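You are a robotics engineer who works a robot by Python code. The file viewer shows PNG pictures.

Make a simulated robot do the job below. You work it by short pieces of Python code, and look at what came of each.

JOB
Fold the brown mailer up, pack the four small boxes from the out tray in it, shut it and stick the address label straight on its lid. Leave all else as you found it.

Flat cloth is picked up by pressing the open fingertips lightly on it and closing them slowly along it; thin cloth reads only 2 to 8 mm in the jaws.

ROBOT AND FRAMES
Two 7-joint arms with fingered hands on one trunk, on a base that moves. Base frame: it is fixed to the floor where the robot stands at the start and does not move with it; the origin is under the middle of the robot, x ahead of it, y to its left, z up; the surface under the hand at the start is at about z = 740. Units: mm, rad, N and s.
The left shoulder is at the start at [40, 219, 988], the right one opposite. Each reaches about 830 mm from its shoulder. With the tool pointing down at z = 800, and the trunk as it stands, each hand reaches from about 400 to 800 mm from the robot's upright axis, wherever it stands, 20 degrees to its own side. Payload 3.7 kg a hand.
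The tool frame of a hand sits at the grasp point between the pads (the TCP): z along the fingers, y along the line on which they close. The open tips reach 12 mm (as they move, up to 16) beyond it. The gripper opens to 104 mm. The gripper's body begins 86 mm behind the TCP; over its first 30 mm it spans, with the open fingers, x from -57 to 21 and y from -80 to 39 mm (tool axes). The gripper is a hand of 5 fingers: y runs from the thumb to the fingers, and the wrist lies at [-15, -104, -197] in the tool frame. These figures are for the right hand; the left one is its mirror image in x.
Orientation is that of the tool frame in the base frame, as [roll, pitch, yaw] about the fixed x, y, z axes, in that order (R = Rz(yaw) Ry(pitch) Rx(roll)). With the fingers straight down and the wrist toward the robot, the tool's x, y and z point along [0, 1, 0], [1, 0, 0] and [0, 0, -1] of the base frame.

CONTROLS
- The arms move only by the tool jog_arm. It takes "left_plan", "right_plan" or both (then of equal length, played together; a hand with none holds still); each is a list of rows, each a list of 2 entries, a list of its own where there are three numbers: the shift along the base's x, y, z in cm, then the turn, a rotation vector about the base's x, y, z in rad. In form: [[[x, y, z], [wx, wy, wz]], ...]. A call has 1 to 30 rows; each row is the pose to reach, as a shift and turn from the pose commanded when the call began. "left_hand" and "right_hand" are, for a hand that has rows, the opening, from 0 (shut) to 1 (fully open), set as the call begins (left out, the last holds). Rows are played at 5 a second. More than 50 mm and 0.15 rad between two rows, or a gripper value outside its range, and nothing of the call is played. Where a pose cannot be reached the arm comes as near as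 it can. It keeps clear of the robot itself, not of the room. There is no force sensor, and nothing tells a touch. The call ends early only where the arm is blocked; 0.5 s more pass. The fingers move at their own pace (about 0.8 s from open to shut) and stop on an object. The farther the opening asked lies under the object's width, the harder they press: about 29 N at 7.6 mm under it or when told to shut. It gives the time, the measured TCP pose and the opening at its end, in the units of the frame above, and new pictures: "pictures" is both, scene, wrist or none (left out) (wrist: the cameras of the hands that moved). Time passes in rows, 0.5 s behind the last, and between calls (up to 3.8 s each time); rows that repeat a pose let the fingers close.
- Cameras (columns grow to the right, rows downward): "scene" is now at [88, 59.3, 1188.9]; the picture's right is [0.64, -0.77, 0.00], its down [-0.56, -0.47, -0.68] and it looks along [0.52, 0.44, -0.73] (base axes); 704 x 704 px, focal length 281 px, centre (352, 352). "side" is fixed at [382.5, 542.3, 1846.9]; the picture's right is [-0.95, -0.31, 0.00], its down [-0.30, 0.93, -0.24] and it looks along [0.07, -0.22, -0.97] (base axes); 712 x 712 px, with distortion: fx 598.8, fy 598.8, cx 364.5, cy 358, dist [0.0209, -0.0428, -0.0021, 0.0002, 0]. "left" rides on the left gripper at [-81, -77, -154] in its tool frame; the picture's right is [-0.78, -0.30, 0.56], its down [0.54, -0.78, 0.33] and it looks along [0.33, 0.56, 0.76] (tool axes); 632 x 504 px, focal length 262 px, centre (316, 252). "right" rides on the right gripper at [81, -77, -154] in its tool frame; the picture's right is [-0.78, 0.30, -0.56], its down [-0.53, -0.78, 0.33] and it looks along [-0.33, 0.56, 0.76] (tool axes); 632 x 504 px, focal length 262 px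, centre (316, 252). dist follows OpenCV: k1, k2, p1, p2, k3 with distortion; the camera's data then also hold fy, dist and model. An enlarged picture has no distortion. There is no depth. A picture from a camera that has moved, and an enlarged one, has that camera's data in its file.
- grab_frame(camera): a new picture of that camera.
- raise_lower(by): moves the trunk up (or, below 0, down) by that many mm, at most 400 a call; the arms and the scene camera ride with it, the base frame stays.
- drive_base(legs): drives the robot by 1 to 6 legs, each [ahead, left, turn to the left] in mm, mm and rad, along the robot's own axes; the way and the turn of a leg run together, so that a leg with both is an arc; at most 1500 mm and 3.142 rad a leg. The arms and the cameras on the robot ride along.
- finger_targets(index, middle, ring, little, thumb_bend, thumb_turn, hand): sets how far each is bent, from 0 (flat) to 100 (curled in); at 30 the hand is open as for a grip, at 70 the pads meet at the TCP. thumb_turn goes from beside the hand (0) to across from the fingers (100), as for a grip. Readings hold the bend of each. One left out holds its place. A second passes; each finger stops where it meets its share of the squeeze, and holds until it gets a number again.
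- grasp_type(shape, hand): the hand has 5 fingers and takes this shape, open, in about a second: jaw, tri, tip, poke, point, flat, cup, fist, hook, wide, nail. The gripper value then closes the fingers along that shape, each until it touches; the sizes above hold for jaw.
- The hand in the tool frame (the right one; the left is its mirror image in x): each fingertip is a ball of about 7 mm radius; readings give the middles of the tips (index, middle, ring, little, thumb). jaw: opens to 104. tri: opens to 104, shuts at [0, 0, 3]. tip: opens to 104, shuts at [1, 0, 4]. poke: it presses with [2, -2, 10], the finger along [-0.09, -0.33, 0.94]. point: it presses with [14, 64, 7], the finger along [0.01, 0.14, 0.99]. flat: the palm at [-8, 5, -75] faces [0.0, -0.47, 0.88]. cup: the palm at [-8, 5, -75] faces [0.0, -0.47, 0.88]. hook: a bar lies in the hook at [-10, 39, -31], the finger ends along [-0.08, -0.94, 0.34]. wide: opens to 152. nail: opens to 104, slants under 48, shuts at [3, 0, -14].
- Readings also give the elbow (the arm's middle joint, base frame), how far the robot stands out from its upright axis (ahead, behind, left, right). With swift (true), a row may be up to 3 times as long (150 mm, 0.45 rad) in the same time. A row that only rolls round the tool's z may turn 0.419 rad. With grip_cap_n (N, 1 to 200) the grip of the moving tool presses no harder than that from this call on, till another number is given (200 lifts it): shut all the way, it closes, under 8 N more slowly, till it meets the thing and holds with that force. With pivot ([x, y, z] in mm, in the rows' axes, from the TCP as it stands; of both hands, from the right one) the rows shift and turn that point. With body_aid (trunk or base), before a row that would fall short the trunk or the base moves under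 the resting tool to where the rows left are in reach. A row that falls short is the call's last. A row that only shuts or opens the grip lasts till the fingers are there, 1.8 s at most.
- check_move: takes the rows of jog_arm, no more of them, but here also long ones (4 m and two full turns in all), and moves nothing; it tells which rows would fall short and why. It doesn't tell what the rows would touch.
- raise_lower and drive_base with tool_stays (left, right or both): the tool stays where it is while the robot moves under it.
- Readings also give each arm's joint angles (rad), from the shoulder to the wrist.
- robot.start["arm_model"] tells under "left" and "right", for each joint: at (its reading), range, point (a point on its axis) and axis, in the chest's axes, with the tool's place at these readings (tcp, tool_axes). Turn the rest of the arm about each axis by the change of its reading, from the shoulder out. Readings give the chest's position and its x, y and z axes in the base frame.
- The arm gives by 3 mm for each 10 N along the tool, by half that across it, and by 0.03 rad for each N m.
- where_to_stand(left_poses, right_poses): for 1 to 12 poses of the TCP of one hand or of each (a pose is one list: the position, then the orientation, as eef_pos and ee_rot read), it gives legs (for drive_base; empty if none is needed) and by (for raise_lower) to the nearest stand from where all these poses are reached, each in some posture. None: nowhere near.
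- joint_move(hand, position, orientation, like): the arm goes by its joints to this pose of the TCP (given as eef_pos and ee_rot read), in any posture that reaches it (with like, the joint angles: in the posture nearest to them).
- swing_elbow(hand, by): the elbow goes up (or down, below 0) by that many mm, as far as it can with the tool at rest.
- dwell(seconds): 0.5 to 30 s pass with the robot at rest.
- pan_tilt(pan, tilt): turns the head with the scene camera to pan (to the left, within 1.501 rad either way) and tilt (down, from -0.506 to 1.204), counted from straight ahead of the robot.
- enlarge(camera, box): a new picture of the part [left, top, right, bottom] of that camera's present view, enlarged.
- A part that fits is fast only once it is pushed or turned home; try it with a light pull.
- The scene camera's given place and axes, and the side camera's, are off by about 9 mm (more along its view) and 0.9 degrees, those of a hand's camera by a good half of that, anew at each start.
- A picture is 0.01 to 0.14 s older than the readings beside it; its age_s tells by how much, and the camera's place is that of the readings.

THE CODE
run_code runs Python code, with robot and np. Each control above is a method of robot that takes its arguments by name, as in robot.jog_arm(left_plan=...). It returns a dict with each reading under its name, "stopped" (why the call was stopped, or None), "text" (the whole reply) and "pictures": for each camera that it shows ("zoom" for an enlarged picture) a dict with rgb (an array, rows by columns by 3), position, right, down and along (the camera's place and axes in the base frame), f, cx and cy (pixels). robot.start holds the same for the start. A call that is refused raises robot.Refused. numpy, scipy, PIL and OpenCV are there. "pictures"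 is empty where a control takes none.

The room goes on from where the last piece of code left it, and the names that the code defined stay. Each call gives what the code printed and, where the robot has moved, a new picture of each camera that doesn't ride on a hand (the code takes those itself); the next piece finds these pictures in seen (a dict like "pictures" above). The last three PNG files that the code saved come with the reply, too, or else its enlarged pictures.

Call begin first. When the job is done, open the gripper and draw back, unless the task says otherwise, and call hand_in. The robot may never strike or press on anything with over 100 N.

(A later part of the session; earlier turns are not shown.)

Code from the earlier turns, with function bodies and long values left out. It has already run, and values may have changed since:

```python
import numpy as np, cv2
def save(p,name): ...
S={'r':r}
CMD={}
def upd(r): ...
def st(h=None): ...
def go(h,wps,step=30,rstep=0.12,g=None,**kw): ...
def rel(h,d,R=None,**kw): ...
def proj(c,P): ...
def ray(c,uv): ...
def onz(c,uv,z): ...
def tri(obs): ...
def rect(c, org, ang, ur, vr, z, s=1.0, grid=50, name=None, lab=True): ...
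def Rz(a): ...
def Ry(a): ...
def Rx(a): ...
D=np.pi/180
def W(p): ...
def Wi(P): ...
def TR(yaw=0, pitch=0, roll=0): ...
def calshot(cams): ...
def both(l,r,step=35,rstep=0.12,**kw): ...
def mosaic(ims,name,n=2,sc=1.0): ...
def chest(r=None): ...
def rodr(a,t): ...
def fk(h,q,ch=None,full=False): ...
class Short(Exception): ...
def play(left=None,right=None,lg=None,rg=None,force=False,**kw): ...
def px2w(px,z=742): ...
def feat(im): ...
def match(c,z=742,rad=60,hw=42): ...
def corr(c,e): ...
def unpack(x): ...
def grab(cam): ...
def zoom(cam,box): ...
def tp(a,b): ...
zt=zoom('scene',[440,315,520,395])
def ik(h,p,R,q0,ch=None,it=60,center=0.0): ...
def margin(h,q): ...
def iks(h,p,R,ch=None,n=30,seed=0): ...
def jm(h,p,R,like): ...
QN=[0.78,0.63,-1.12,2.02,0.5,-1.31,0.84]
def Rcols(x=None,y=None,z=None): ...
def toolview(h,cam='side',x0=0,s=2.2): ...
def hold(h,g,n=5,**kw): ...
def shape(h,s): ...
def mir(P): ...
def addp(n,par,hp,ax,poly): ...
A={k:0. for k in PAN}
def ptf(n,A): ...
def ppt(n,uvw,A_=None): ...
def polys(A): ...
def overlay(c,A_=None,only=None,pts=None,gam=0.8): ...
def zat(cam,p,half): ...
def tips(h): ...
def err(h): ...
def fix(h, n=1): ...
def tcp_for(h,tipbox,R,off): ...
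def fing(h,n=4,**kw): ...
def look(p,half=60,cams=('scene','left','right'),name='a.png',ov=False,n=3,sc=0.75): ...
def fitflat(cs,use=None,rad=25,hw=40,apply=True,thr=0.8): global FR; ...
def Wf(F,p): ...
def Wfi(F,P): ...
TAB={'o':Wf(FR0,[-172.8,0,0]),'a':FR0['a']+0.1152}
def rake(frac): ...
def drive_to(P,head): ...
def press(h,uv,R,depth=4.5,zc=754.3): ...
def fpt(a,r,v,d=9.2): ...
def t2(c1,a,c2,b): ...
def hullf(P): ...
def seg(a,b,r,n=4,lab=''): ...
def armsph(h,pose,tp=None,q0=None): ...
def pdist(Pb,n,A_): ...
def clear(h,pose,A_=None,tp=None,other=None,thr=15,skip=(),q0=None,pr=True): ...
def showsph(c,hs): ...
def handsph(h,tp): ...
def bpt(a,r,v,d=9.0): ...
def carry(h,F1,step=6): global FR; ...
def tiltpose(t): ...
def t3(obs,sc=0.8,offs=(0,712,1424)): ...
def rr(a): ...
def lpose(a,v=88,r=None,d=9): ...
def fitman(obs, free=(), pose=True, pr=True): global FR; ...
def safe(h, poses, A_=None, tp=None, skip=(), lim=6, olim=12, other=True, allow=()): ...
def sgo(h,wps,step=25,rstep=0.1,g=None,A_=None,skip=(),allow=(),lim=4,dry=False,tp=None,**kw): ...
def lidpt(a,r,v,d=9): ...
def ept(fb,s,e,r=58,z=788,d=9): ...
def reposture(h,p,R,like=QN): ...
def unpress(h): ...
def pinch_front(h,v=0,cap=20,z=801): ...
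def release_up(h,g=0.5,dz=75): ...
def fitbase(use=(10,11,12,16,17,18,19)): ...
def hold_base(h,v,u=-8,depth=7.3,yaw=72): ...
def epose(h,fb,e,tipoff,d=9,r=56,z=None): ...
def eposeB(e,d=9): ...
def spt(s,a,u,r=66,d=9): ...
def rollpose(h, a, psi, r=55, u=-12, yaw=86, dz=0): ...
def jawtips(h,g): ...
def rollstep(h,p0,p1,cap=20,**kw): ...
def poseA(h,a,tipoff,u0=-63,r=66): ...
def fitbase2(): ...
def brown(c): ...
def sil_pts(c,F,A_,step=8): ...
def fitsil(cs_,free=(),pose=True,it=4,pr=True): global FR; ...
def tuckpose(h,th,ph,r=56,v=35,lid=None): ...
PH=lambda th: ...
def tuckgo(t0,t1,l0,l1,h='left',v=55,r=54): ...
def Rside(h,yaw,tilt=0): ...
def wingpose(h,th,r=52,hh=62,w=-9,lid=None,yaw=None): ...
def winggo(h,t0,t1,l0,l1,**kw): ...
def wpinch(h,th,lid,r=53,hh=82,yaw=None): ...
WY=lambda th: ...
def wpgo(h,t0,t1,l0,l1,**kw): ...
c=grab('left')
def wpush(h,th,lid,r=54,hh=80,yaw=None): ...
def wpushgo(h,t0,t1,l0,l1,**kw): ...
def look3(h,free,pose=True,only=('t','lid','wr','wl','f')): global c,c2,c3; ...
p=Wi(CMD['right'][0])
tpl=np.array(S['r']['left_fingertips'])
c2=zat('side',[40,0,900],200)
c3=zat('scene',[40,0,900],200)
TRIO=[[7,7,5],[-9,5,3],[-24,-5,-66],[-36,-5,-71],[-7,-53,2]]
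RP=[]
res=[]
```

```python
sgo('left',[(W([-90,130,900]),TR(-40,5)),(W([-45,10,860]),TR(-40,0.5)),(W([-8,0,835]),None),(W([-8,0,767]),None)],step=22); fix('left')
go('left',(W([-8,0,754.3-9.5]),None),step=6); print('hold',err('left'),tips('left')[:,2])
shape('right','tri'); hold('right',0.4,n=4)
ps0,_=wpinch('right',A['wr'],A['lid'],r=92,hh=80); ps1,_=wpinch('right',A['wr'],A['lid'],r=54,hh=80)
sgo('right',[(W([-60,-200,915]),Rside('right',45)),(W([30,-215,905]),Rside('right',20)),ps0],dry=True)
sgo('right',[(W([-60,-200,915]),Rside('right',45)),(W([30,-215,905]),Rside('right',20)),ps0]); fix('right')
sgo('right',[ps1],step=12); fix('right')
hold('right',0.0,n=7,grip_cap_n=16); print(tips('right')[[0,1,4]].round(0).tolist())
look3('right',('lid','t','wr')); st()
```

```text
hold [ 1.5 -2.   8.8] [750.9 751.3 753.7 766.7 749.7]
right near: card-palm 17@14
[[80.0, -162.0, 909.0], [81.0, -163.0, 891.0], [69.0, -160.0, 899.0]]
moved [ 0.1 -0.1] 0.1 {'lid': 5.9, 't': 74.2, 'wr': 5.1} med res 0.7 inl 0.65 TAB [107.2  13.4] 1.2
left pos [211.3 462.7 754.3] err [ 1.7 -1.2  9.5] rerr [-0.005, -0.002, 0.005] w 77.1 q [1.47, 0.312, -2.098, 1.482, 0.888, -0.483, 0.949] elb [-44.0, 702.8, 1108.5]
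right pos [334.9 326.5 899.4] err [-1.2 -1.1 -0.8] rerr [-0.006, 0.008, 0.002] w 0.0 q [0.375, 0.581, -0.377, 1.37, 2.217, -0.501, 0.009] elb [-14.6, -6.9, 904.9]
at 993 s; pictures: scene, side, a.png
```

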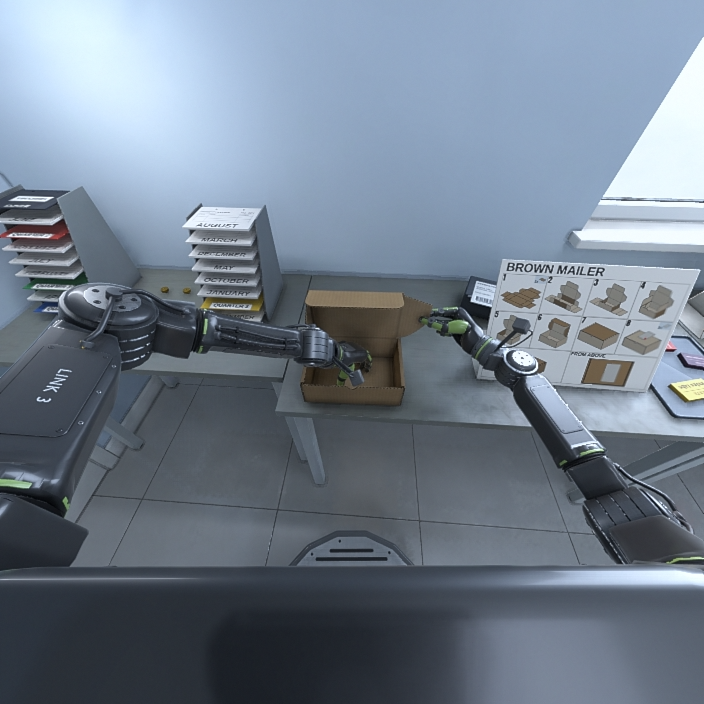

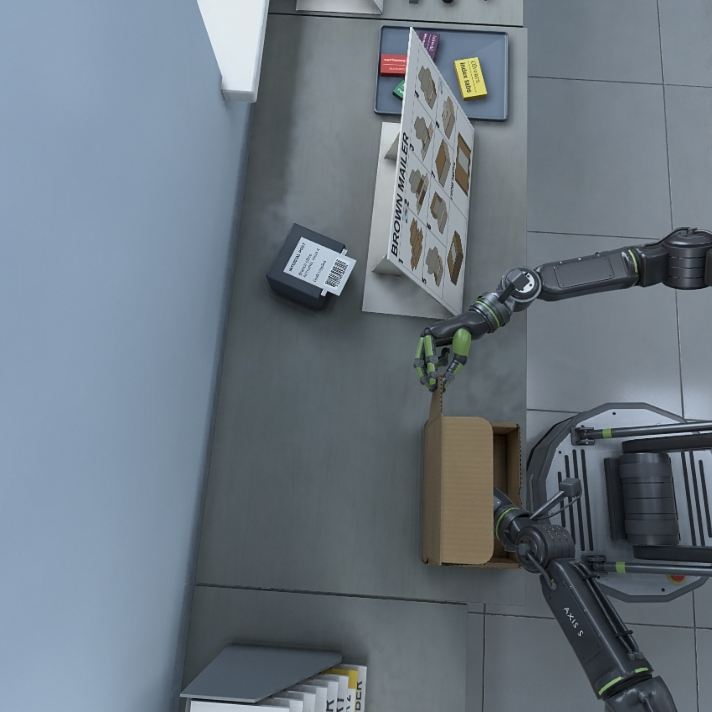

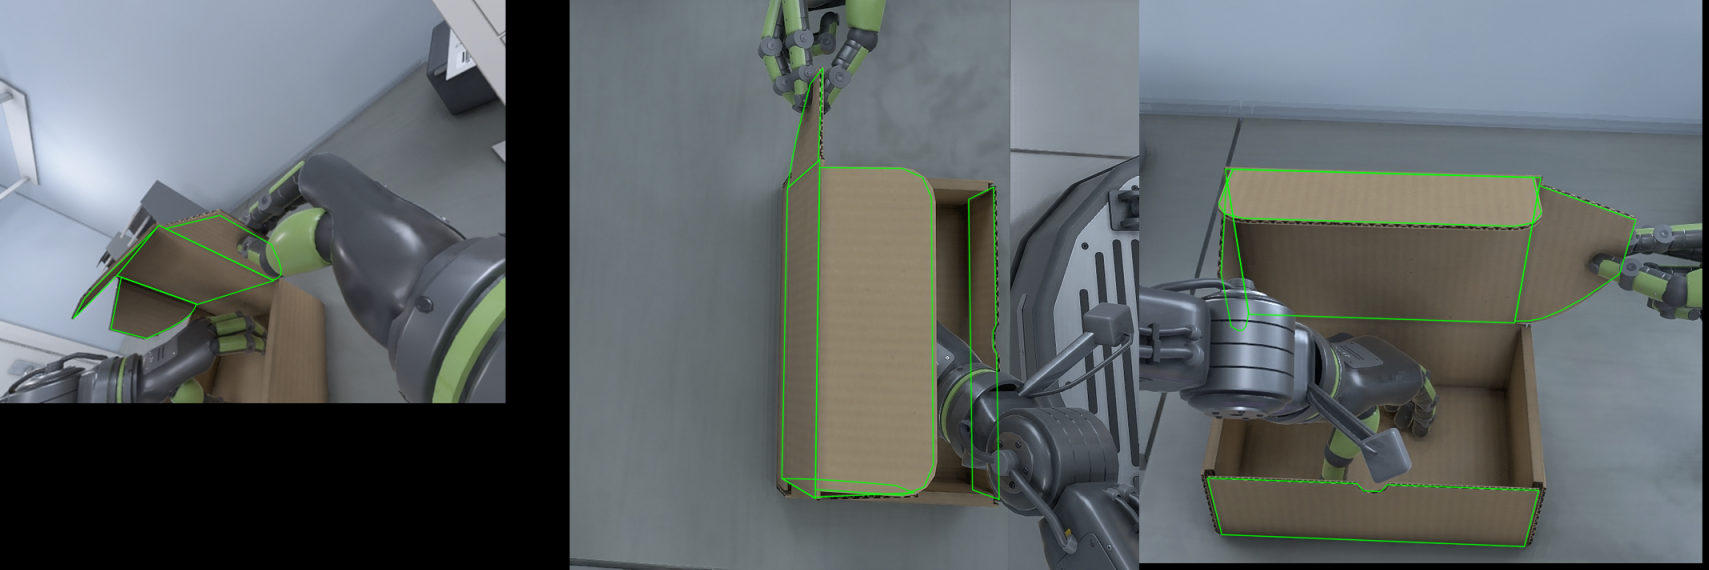

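```python
WY=lambda th: np.interp(th,[0,30,60,92,140],[10,24,44,55,55])
print(safe('right',[wpinch('right',t,2)[0] for t in (30,60,92)],[wpinch('right',t,2)[1] for t in (30,60,92)],skip=('wr',)))
wpgo('right',3,35,3,1)
wpgo('right',35,65,1,2)
wpgo('right',65,92,2,3)
fing('right',thumb_bend=35)
A.update(wr=85,lid=6); look3('right',('lid','t','wr')); st()
```

```text
([], '')
35 [ 0.1 -5.7 -0.9] [[56.0, -158.0, 907.0], [57.0, -159.0, 891.0], [45.0, -154.0, 899.0]]
65 [-2.4 -4.3 -0.4] [[34.0, -136.0, 907.0], [34.0, -137.0, 892.0], [23.0, -128.0, 899.0]]
92 [ 0.3 -6.6  0.2] [[31.0, -115.0, 906.0], [30.0, -116.0, 891.0], [22.0, -104.0, 899.0]]
moved [0.6 4.3] 1.0 {'lid': 5.3, 't': 73.3, 'wr': 92.2} med res 0.7 inl 0.66 TAB [107.6  17.7] 2.2
left pos [212.3 464.5 753.9] err [2.7 0.6 9.1] rerr [-0.001, -0.005, 0.007] w 77.8 q [1.468, 0.318, -2.094, 1.484, 0.878, -0.489, 0.955] elb [-48.1, 702.2, 1107.6]
right pos [267.3 368.8 901.8] err [-1.8 -0.1  1.4] rerr [-0.002, 0.009, 0.004] w 43.6 q [0.223, 0.454, -0.787, 1.89, 2.164, 0.937, -0.175] elb [-65.6, 19.0, 866.7]
at 1000 s; pictures: scene, side, a.png
```

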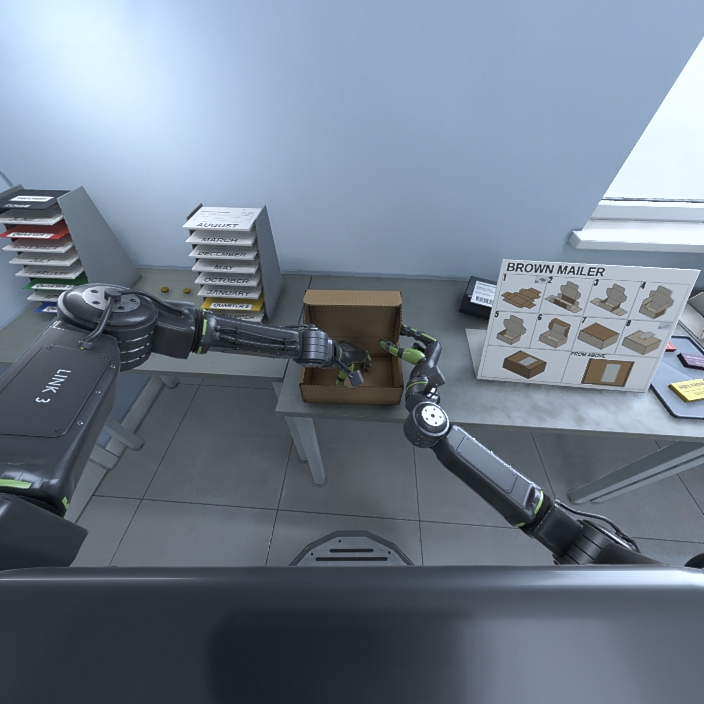

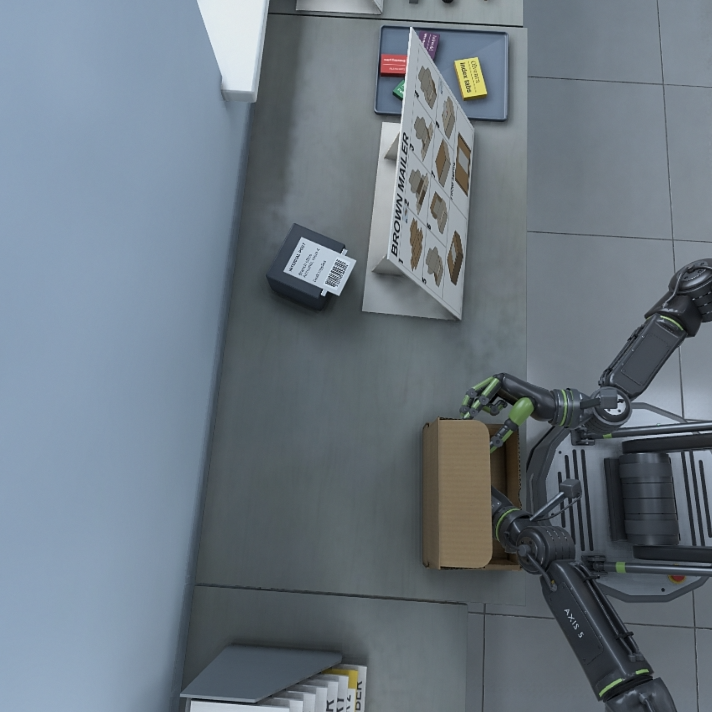

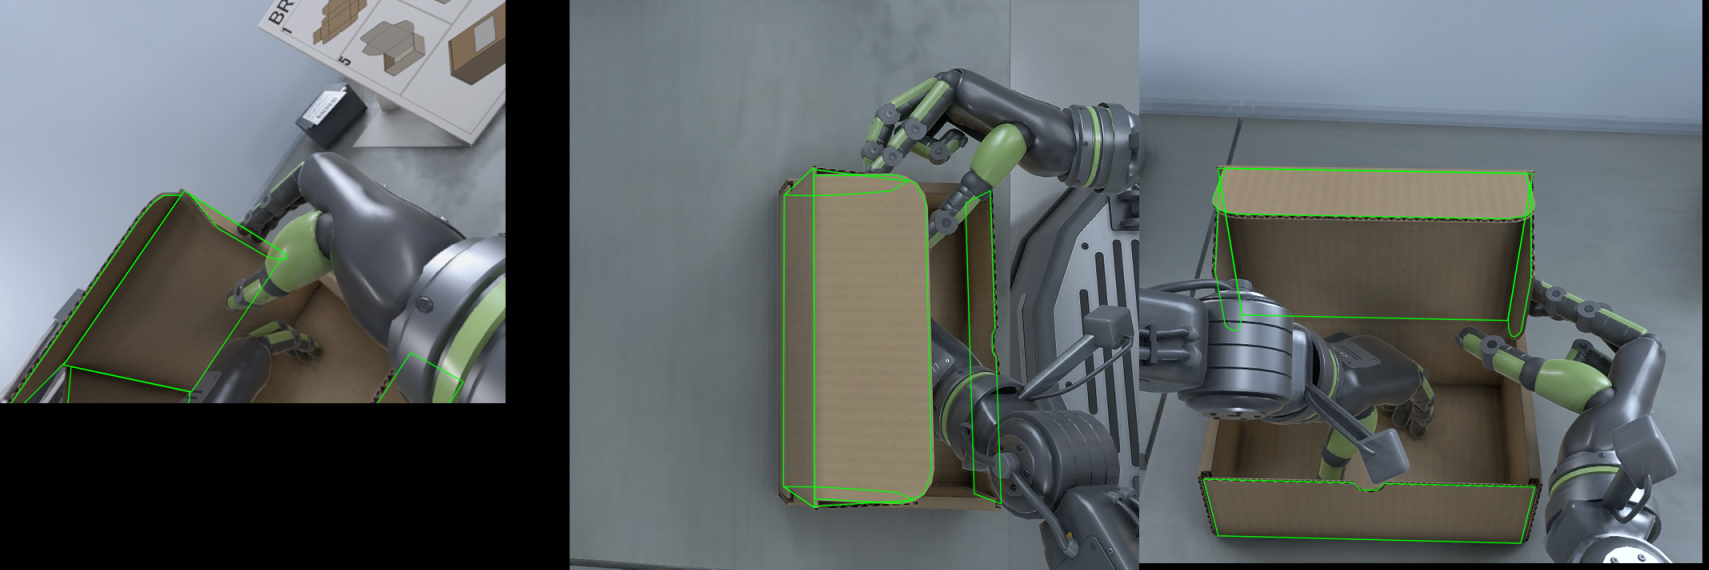

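```python
L=[wpush('right',t,2) for t in (100,120,138)]
print(safe('right',[l[0] for l in L],[l[1] for l in L],skip=('wr',)))
wpushgo('right',92,122,5,1)
wpushgo('right',122,138,1,0)
wpushgo('right',138,72,0,2)
A.update(wr=92,lid=2); look3('right',('lid','t','wr'))
```

```text
([], '')
122 [-0.6  0.3  1.3] [[33.0, -83.0, 910.0], [34.0, -86.0, 896.0]]
138 [-0.8 -1.3  0.6] [[41.0, -72.0, 911.0], [42.0, -73.0, 896.0]]
72 [-2.   1.2  0.5] [[32.0, -129.0, 908.0], [34.0, -132.0, 894.0]]
moved [ 0.1 -0.1] 0.0 {'lid': 3.3, 't': 72.6, 'wr': 94.5} med res 0.7 inl 0.75 TAB [107.8  17.7] 2.2
at 1005 s; pictures: scene, side, a.png
```

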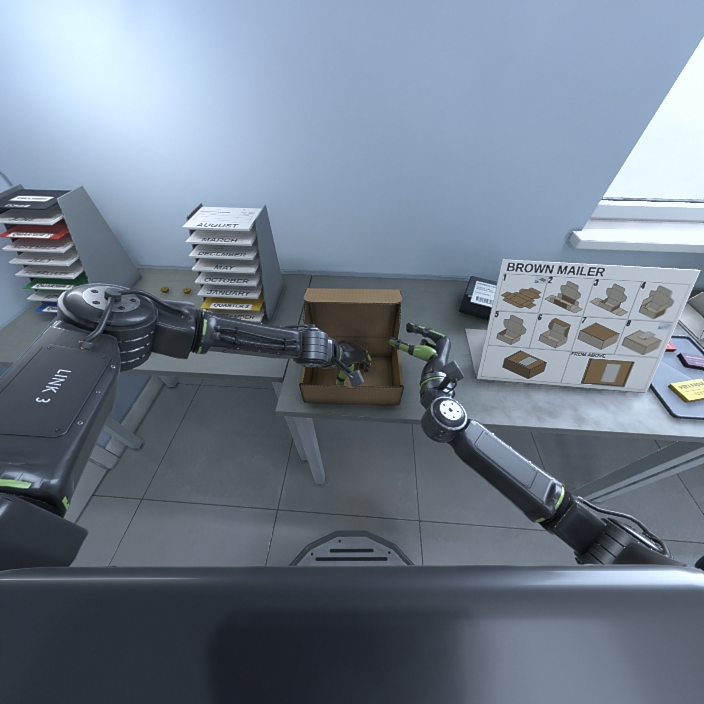

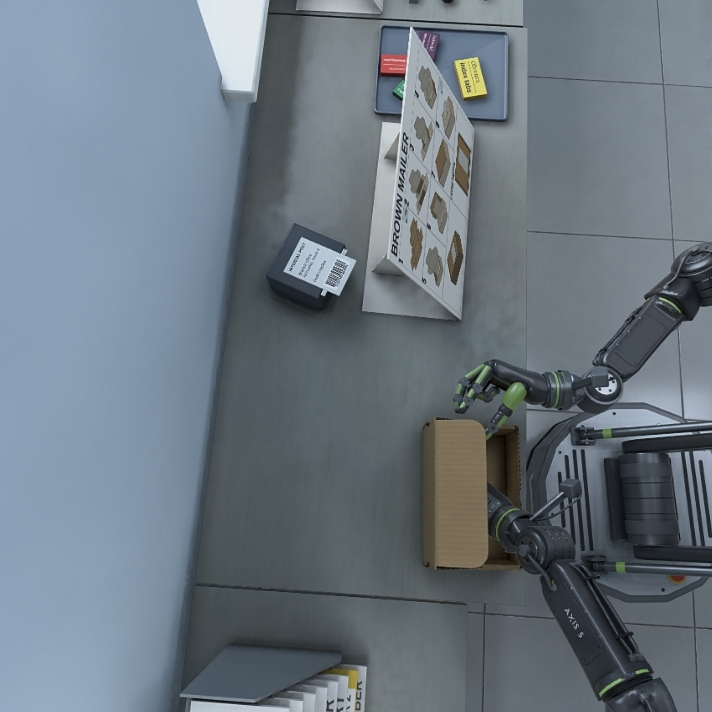

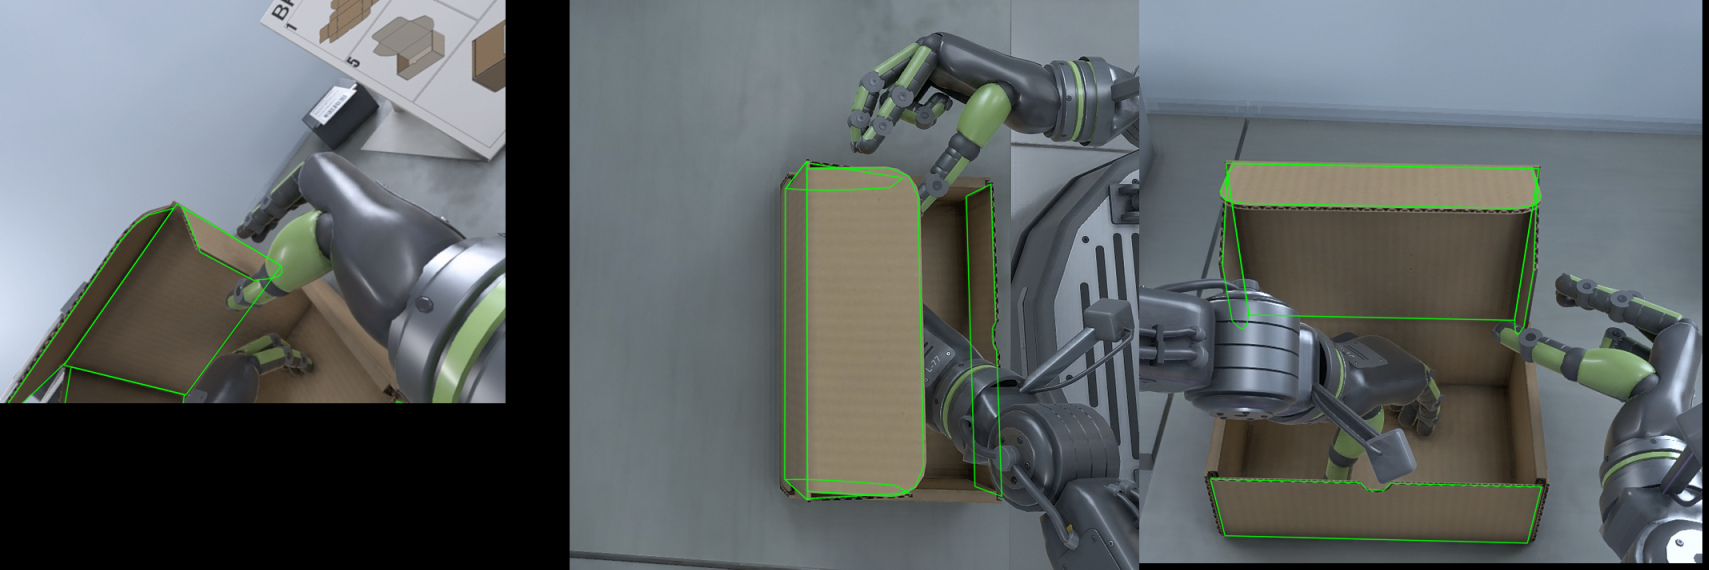

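```python
sgo('right',[(W([-50,-190,915]),Rside('right',50))])
rel('left',[0,0,16],step=6)
sgo('left',[(W([-12,0,842]),None),(W([-60,20,862]),None),(W([-110,150,885]),TR(-20,15))],step=20,lim=2)
shape('right','jaw')
sgo('right',[(W([-100,-200,900]),TR(10,25))])
c2=zat('side',[40,0,900],200); c3=zat('scene',[40,0,900],200); fitsil([c2,c3],free=('lid','t','wl','wr'))
mosaic([overlay(c2,A,only=('t','lid','wr','wl','f')),overlay(c3,A,only=('t','lid','wr','wl','f'))],'a.png',2,1.0)
zt=zoom('side',[365,10,525,135]); save(zt['rgb'],'b.png'); st()
```

```text
Traceback (most recent call last):
  File "code128", line 5, in <module>
    sgo('right',[(W([-100,-200,900]),TR(10,25))])
    ~~~^^^^^^^^^^^^^^^^^^^^^^^^^^^^^^^^^^^^^^^^^^
  File "code52", line 29, in sgo
    return play(**{h:poses,('lg' if h=='left' else 'rg'):g},**kw)
  File "code14", line 13, in play
    if 'fall short' in t: raise Short('chunk %d: '%i+t.split('\n')[0]+' | '+' | '.join(l for l in t.split('\n')[1:] if 'short' in l))
                          ^^^^^^^^^^^^^^^^^^^^^^^^^^^^^^^^^^^^^^^^^^^^^^^^^^^^^^^^^^^^^^^^^^^^^^^^^^^^^^^^^^^^^^^^^^^^^^^^^^^^^^^^^^^
Short: chunk 0: right hand would fall short: row 15, 16, 17 (row 15: joint 3, 5 at its end (1 is at the shoulder); short by 1.0 mm and 0.052 rad; another posture of the arm reaches the last pose; with body_aid the robot looks for a place from which the rows are in reach) |
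at 1013 s; pictures: scene, side
```

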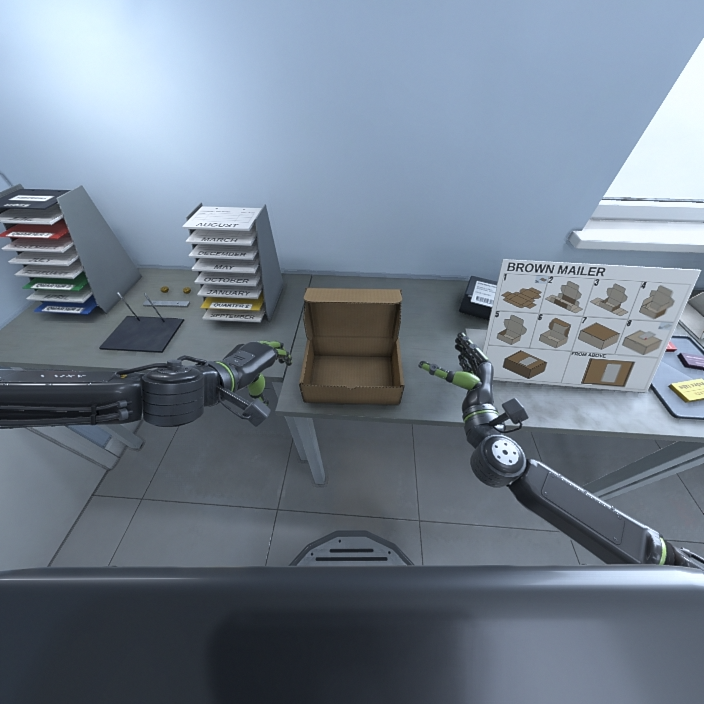

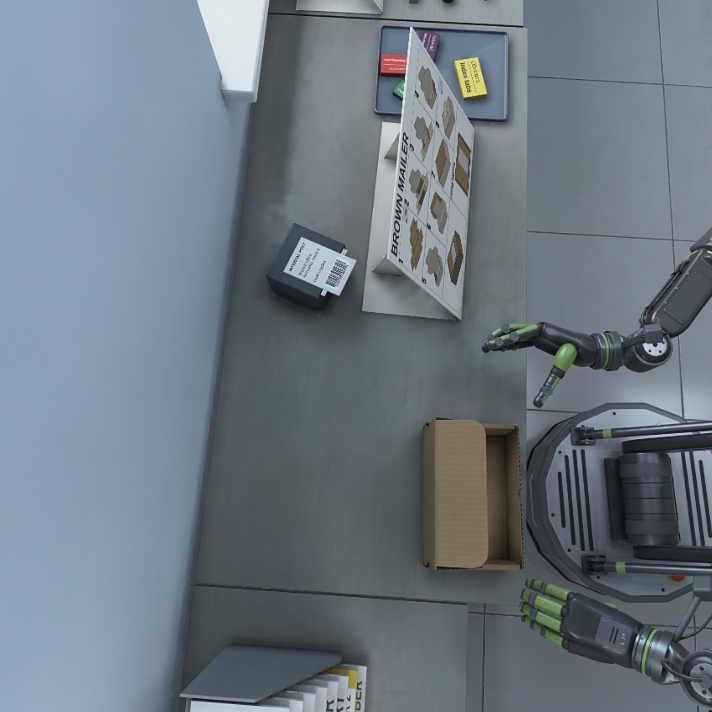

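```python
c2=zat('side',[40,0,900],200); c3=zat('scene',[40,0,900],200); fitsil([c2,c3],free=('lid','t','wl','wr'))
mosaic([overlay(c2,A,only=('t','lid','wr','wl','f')),overlay(c3,A,only=('t','lid','wr','wl','f'))],'a.png',2,1.0)
drive_to(W([-790,0,0]),TAB['a'])
reposture('right',W([-330,-230,930]),TR(0,20))
zt=zoom('side',[365,10,525,135]); save(zt['rgb'],'b.png'); st()
```

```text
moved [-0.2 -0.1] 0.1 {'lid': 3.3, 't': 73.2, 'wl': 92.8, 'wr': 94.6} med res 0.4 inl 0.91 TAB [107.5  17.5] 2.2
robot at [-795.    -0.3 1147.4] -2.530175730408739
target q [0.81, 1.04, -0.98, 2.33, 0.35, -1.29, 1.16] 0.0 elbow [-643.5 -494.5 1035.4]
right pos [-35.7 157.8 930.7] err [0.7 0.3 0.7] rerr [0.001, 0.005, 0.003] w 97.8 q [0.766, 1.031, -0.922, 2.325, 0.363, -1.29, 1.121] elb [-267.8, -177.9, 1031.4]
left pos [-175.7  495.7  883.6] err [ 0.1  0.  -0.2] rerr [0.0, 0.0, 0.0] w 79.9 q [1.574, 1.082, -2.019, 2.389, 0.271, -0.922, 1.456] elb [-465.5, 772.1, 1137.8]
right pos [-35.7 157.8 930.7] err [0.7 0.3 0.7] rerr [0.001, 0.005, 0.003] w 97.8 q [0.766, 1.031, -0.922, 2.325, 0.363, -1.29, 1.121] elb [-267.8, -177.9, 1031.4]
at 1023 s; pictures: scene, side, a.png, b.png
```

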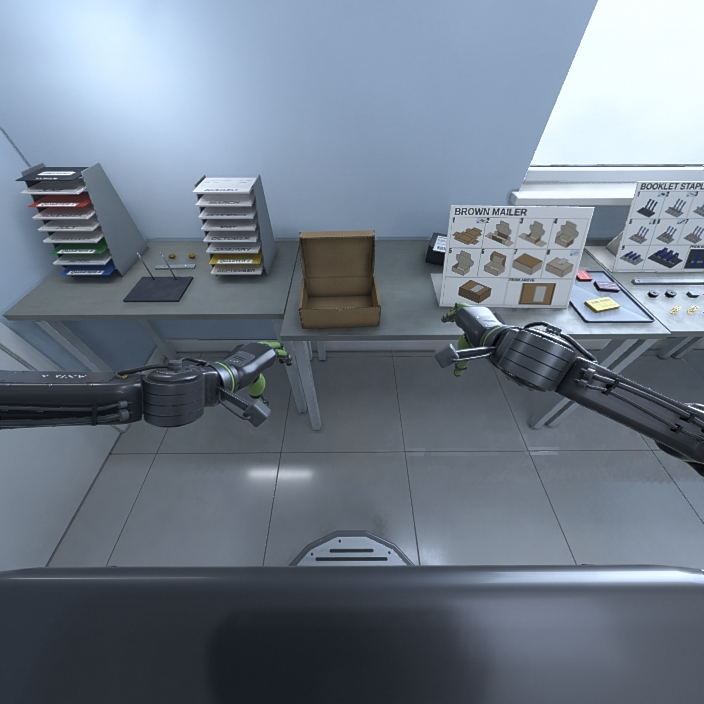

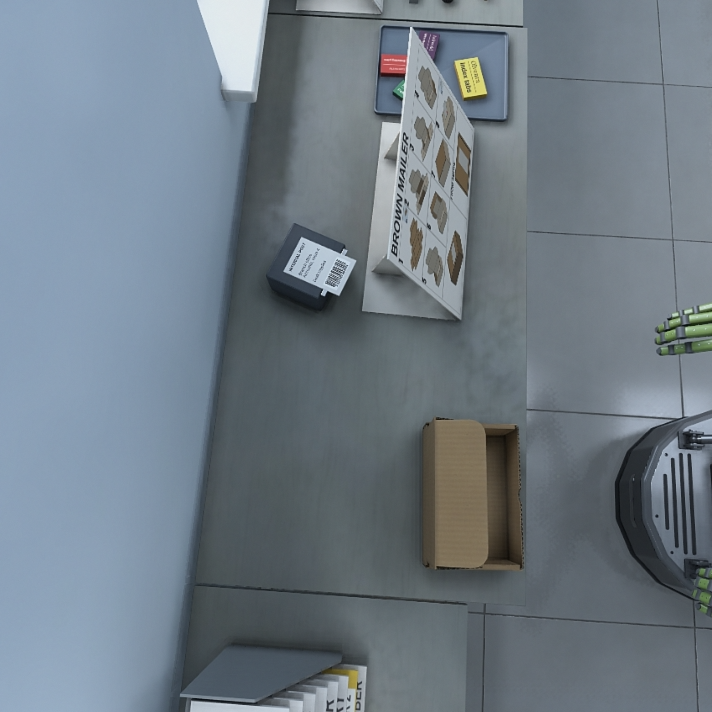

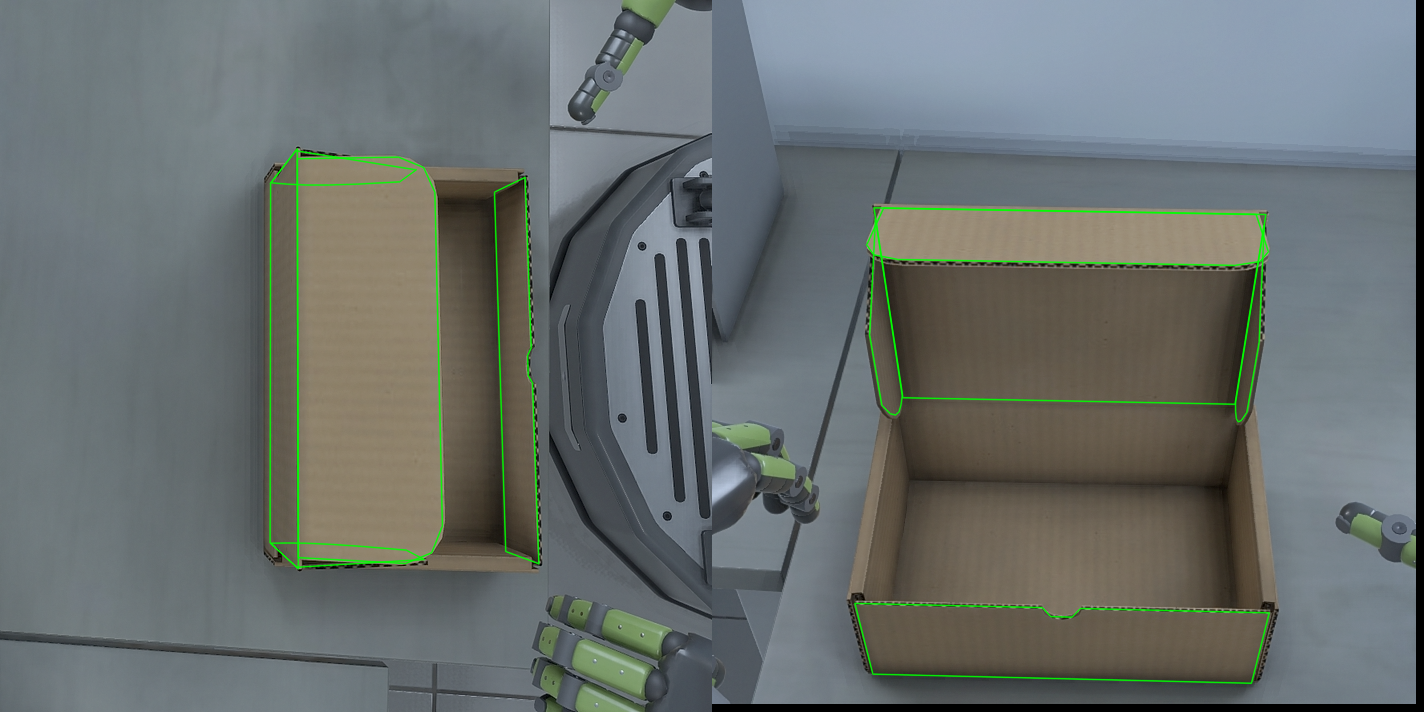

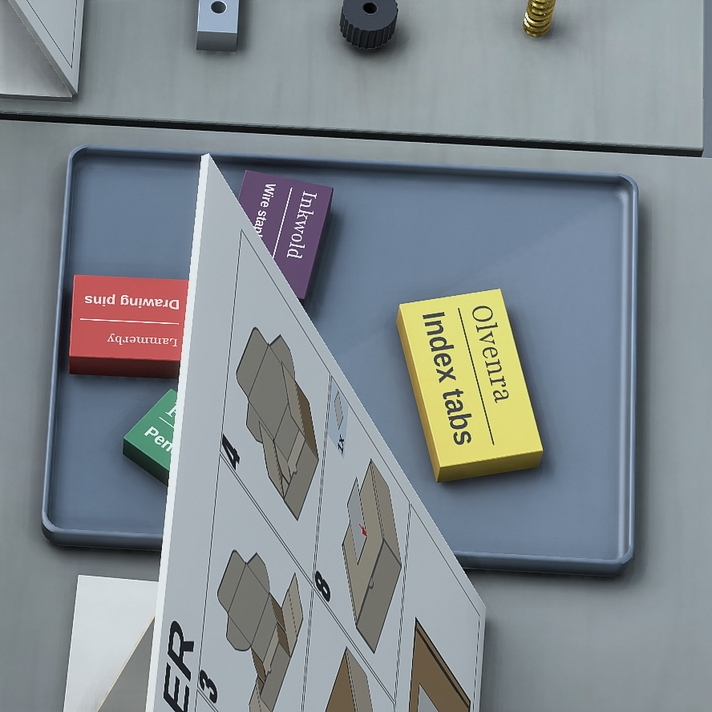

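```python
r=upd(robot.pan_tilt(pan=-1.3,tilt=0.9)); a=r['pictures']['scene']['rgb']
r=upd(robot.pan_tilt(pan=0,tilt=0.85))
save(a,'a.png'); print(S['r']['stands out'])
```

```text
[546.0, 353.0, 559.0, 555.0]
at 1029 s; pictures: scene, side, a.png
```

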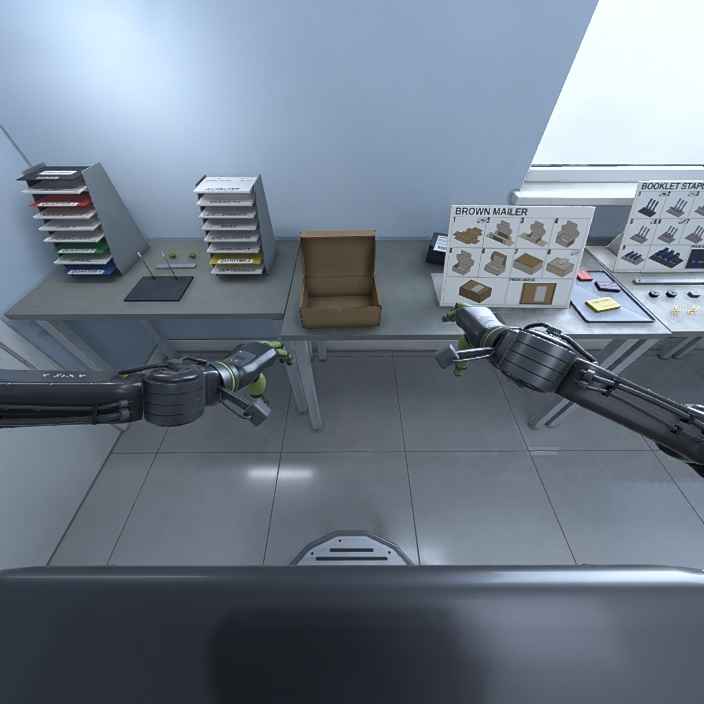

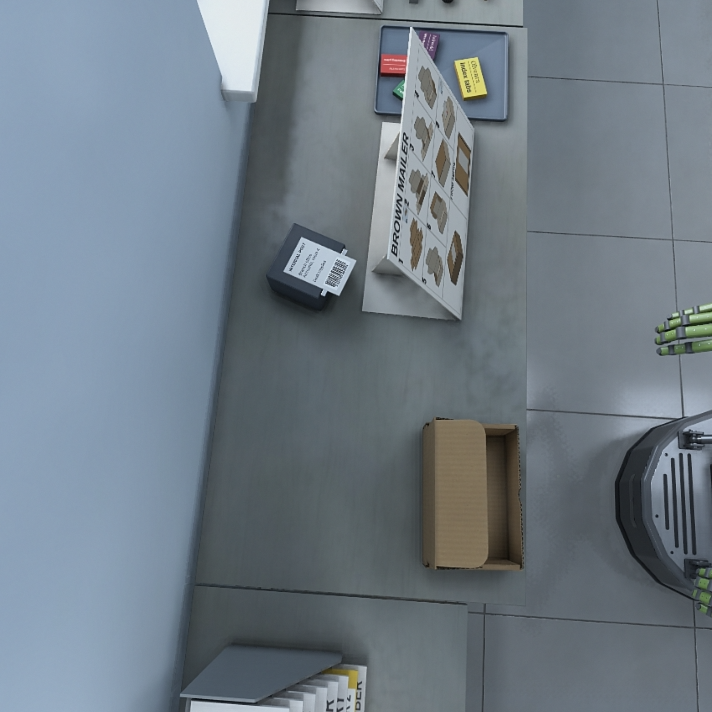

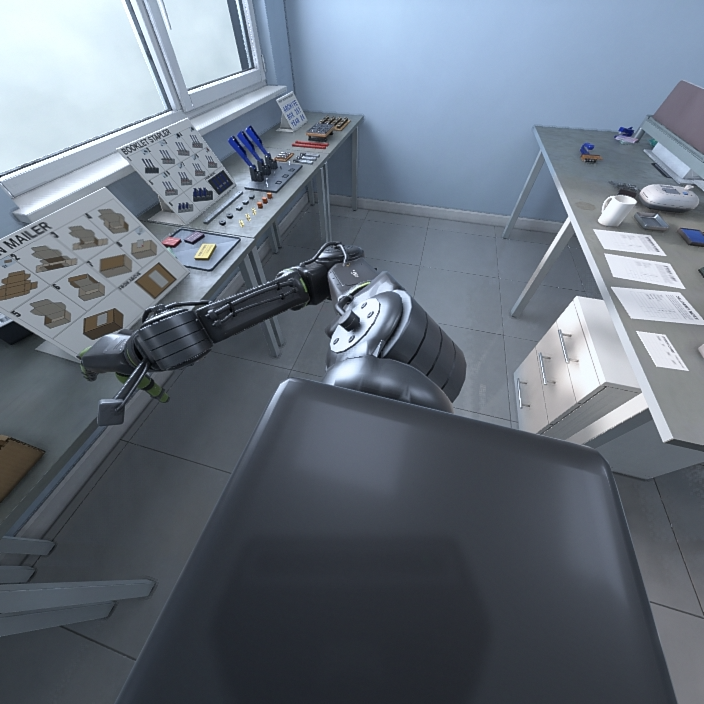

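```python
r=upd(robot.pan_tilt(pan=-1.3,tilt=0.9)); cc=grab('scene'); r=upd(robot.pan_tilt(pan=0,tilt=0.85))
for uv,z in [((670,445),740),((535,125),740),((517,425),0),((514,315),0),((577,297),600),((612,385),600),((279,355),0)]:
    print(uv,Wfi(TAB,onz(cc,uv,z)).round(0))
print(Wfi(TAB,chest()[0]))
```

```text
(670, 445) [[-1266.  -470.   740.]]
(535, 125) [[-1288. -2960.   740.]]
(517, 425) [[-1307.  -860.     0.]]
(514, 315) [[-1358. -1689.     0.]]
(577, 297) [[-1295. -1147.   600.]]
(612, 385) [[-1312.  -728.   600.]]
(279, 355) [[  41. -959.    0.]]
[-686.4  -13.9 1147.8]
at 1035 s; pictures: scene, side
```

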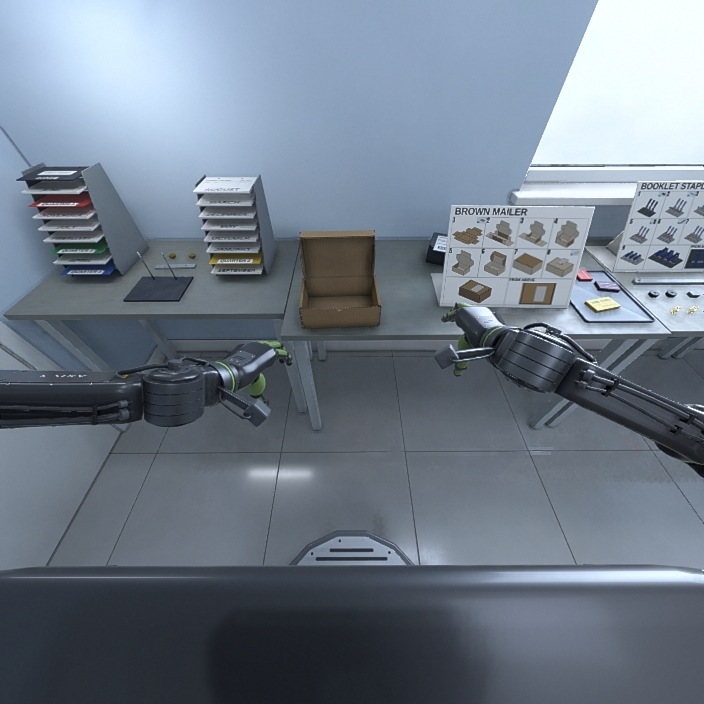

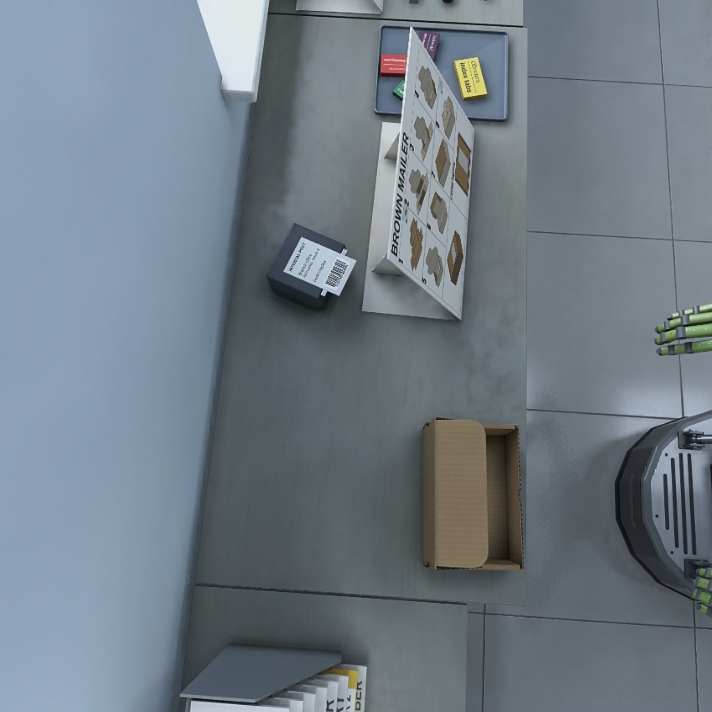

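```python
def dT(u,v,dh=0):
    drive_to(Wf(TAB,[u,v,0]),TAB['a']+dh*D); print('TAB',Wfi(TAB,chest()[0]).round(0))
dT(-600,-850)
def zatT(cam,p,half): return zat(cam,Wi(Wf(TAB,p)),half)
cs1=zatT('scene',[185,-860,750],170); cd1=zatT('side',[185,-860,750],160)
save(cs1['rgb'],'a.png'); save(cd1['rgb'],'b.png')
```

```text
robot at [-741.4 -861.2 1147.6] -2.057717851188706
TAB [-600. -872. 1148.]
at 1042 s; pictures: scene, side, a.png, b.png
```

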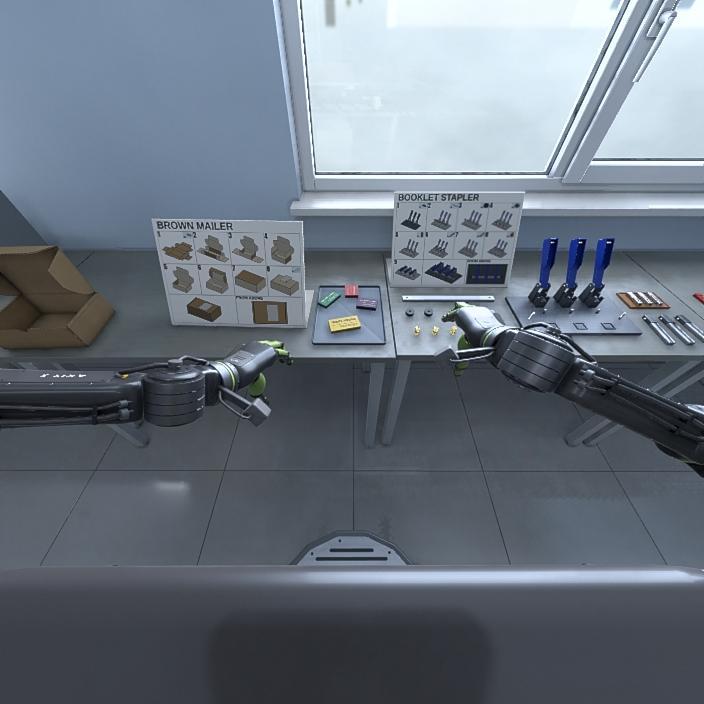

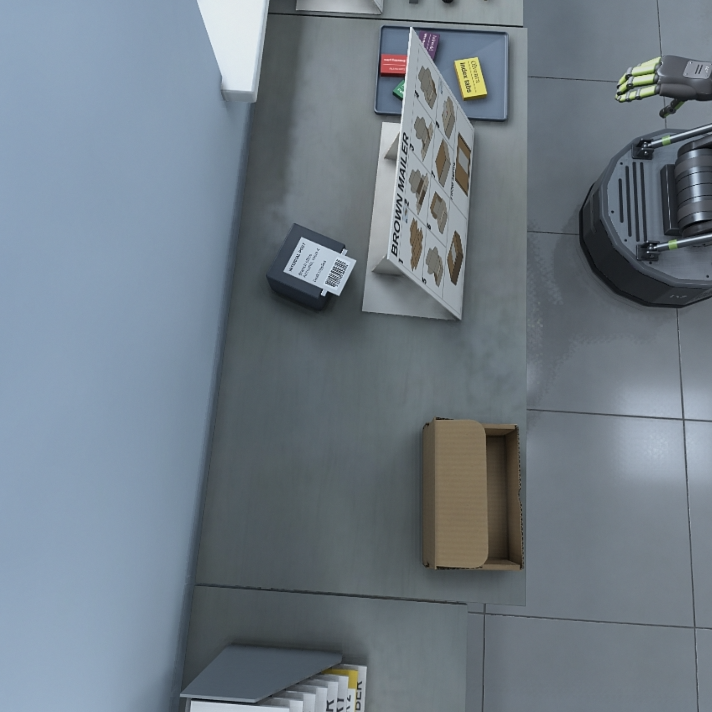

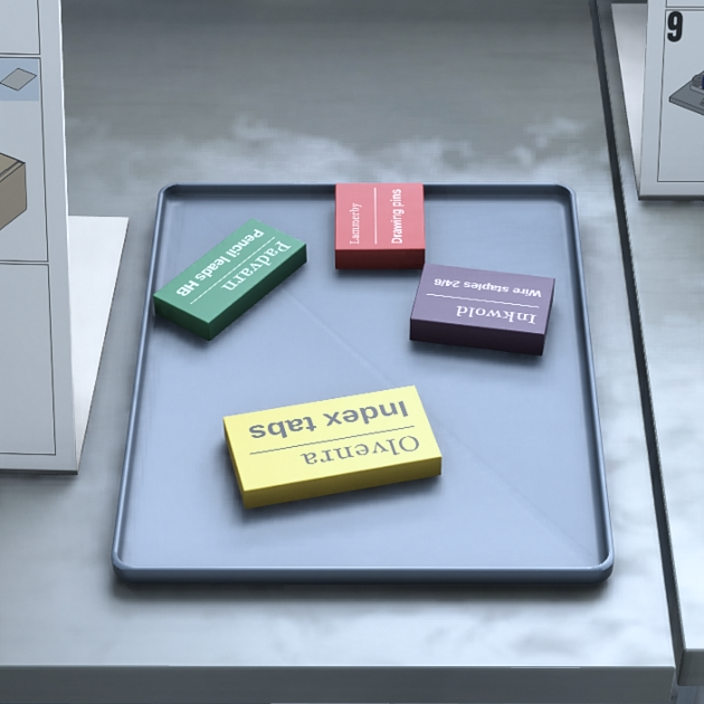

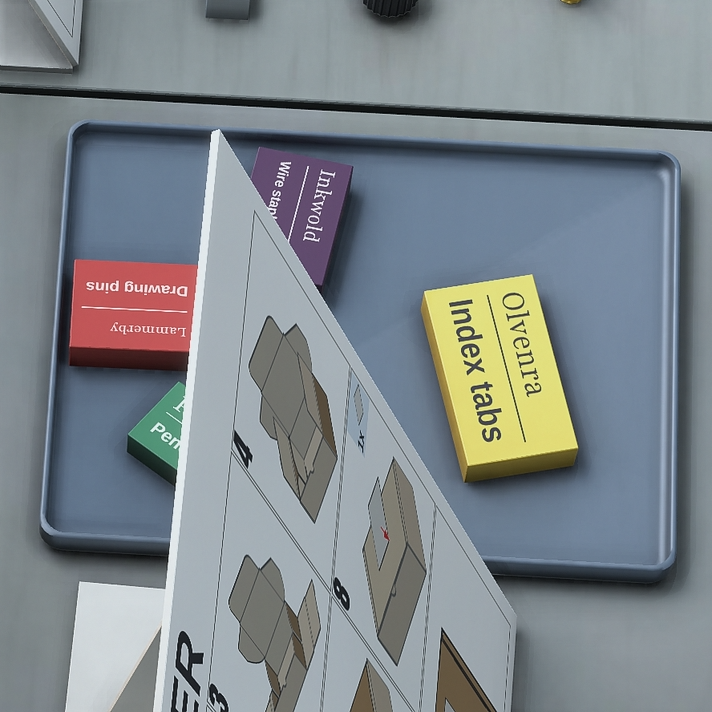

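```python
def T_(P): return Wfi(TAB,np.ravel(P)[:3])
def tr2(a,b):
    o=tri([(cs1,a),(cd1,b)]); return o
for n,a,b in [('yBL',(223,417),(468,467)),('yBR',(415,386),(424,291)),('yFR',(442,456),(532,274)),('yFL',(243,490),(578,448)),('rBL',(336,183),(69,347)),('rBR',(423,184),(75,259)),('pBR',(555,279),(259,147)),('pFR',(544,334),(353,165)),('gB',(252,219),(127,432)),('gR',(307,243),(178,382)),('trayFR',(612,566),(679,158)),('trayBR',(572,186),(72,124))]:
    o=tr2(a,b); P=o[0] if isinstance(o,tuple) else o
    print(n,T_(P).round(1), o[1] if isinstance(o,tuple) else '')
```

```text
yBL [ 134.7 -798.2  756. ] [1.1641629549033299, 1.1641629549033525]
yBR [ 156.5 -887.6  756. ] [0.8167925245020095, 0.8167925245022175]
yFR [ 108.5 -899.2  756.6] [0.9221894006216357, 0.92218940062164]
yFL [  86.6 -810.   756.8] [0.8757744684073983, 0.8757744684073439]
rBL [ 313.5 -847.9  756.9] [0.9778974230014281, 0.9778974230016078]
rBR [ 313.3 -893.8  756.7] [0.595771227838514, 0.5957712278386621]
pBR [ 233.5 -958.   757.7] [0.7630501890637816, 0.763050189063999]
pFR [ 190.7 -950.1  758.7] [0.7494165257250027, 0.749416525725079]
gB [ 285.  -805.6  755.9] [0.17872735288921757, 0.17872735288905514]
gR [ 264.2 -833.8  755.8] [1.1148548701156056, 1.1148548701155878]
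trayFR [  42.9 -970.5  752.7] [2.3090286972458496, 2.309028697245948]
trayBR [ 319.3 -972.4  750.6] [1.216892446938469, 1.2168924469386229]
at 1042 s; pictures: none, as the robot has not moved
```

```python
BX={}
for n,z,px in [('yellow',756.3,[(223,417),(415,386),(442,456),(243,490)]),('red',756.8,[(336,183),(423,184),(425,251),(335,250)]),('purple',758.2,[(424,265),(555,279),(544,334),(410,319)]),('green',755.9,[(252,219),(307,243),(210,322),(153,295)])]:
    P=np.array([T_(onz(cs1,p,z)) for p in px]); e1=(P[1]-P[0]+P[2]-P[3])/2; e2=(P[3]-P[0]+P[2]-P[1])/2
    l,s=(e1,e2) if np.linalg.norm(e1)>np.linalg.norm(e2) else (e2,e1)
    ang=(np.degrees(np.arctan2(s[1],s[0]))+90)%180-90
    BX[n]=dict(c=P.mean(0),L=np.linalg.norm(l),Wd=np.linalg.norm(s),yaw=ang,P=P); print(n,P.mean(0).round(1),round(np.linalg.norm(l),1),round(np.linalg.norm(s),1),'short-axis yaw',round(ang,1),P[:,:2].round(0).tolist())
# heights of box bottoms
for top,bot,z in [((243,490),(246,508),756.3),((442,456),(441,475),756.3),((335,250),(335,269),756.8),((544,334),(542,355),758.2),((210,322),(209,340),755.9)]:
    P=np.ravel(onz(cs1,top,z)); zs=np.arange(735,756,0.1); d=[np.linalg.norm(proj(cs1,np.array([P[0],P[1],q]))[0]-bot) for q in zs]; print('bottom z',round(zs[np.argmin(d)],1))
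print('tray',[T_(onz(cs1,p,751.5)).round(0).tolist() for p in [(113,570),(612,570),(573,186),(160,186)]])
print('card corner',T_(onz(cs1,(78,470),743)).round(0),'foot',T_(onz(cs1,(128,217),741)).round(0),'card2 corner',T_(onz(cs1,(640,195),743)).round(0),'foot2',T_(onz(cs1,(612,3),741)).round(0))
cs0=grab('scene'); print('card top right',T_(tri([(cs0,(303,221)),(cd1,(216,130))])[0]).round(0))
print('card2 top-left ray at z1006',T_(onz(cs0,(394,192),1006)).round(0))
from scipy.spatial import ConvexHull
print(Wfi(TAB,np.array([[0,0,0.]])))
```

```text
yellow [ 122.6 -849.4  756.3] 91.8 48.9 short-axis yaw 13.8 [[136.0, -799.0], [157.0, -888.0], [110.0, -900.0], [88.0, -811.0]]
red [ 286.3 -871.5  756.8] 56.2 45.6 short-axis yaw 89.0 [[315.0, -849.0], [314.0, -894.0], [258.0, -894.0], [259.0, -849.0]]
purple [ 218.5 -922.3  758.2] 65.6 42.3 short-axis yaw -10.4 [[245.0, -894.0], [234.0, -959.0], [192.0, -951.0], [203.0, -886.0]]
green [ 244.7 -797.2  755.9] 76.6 35.4 short-axis yaw 55.3 [[285.0, -806.0], [265.0, -835.0], [204.0, -789.0], [224.0, -760.0]]
bottom z 744.8
bottom z 744.2
bottom z 744.8
bottom z 744.9
bottom z 744.7
tray [[44.0, -756.0, 752.0], [44.0, -972.0, 752.0], [319.0, -974.0, 752.0], [319.0, -755.0, 752.0]]
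card corner [ 114. -732.  743.] foot [ 307. -738.  741.] card2 corner [  323. -1010.   743.] foot2 [  516. -1011.   741.]
card top right [ 261. -739. 1005.]
card2 top-left ray at z1006 [  466. -1008.  1006.]
[[-215.6 -386.9    0. ]]
at 1044 s; pictures: none, as the robot has not moved
```

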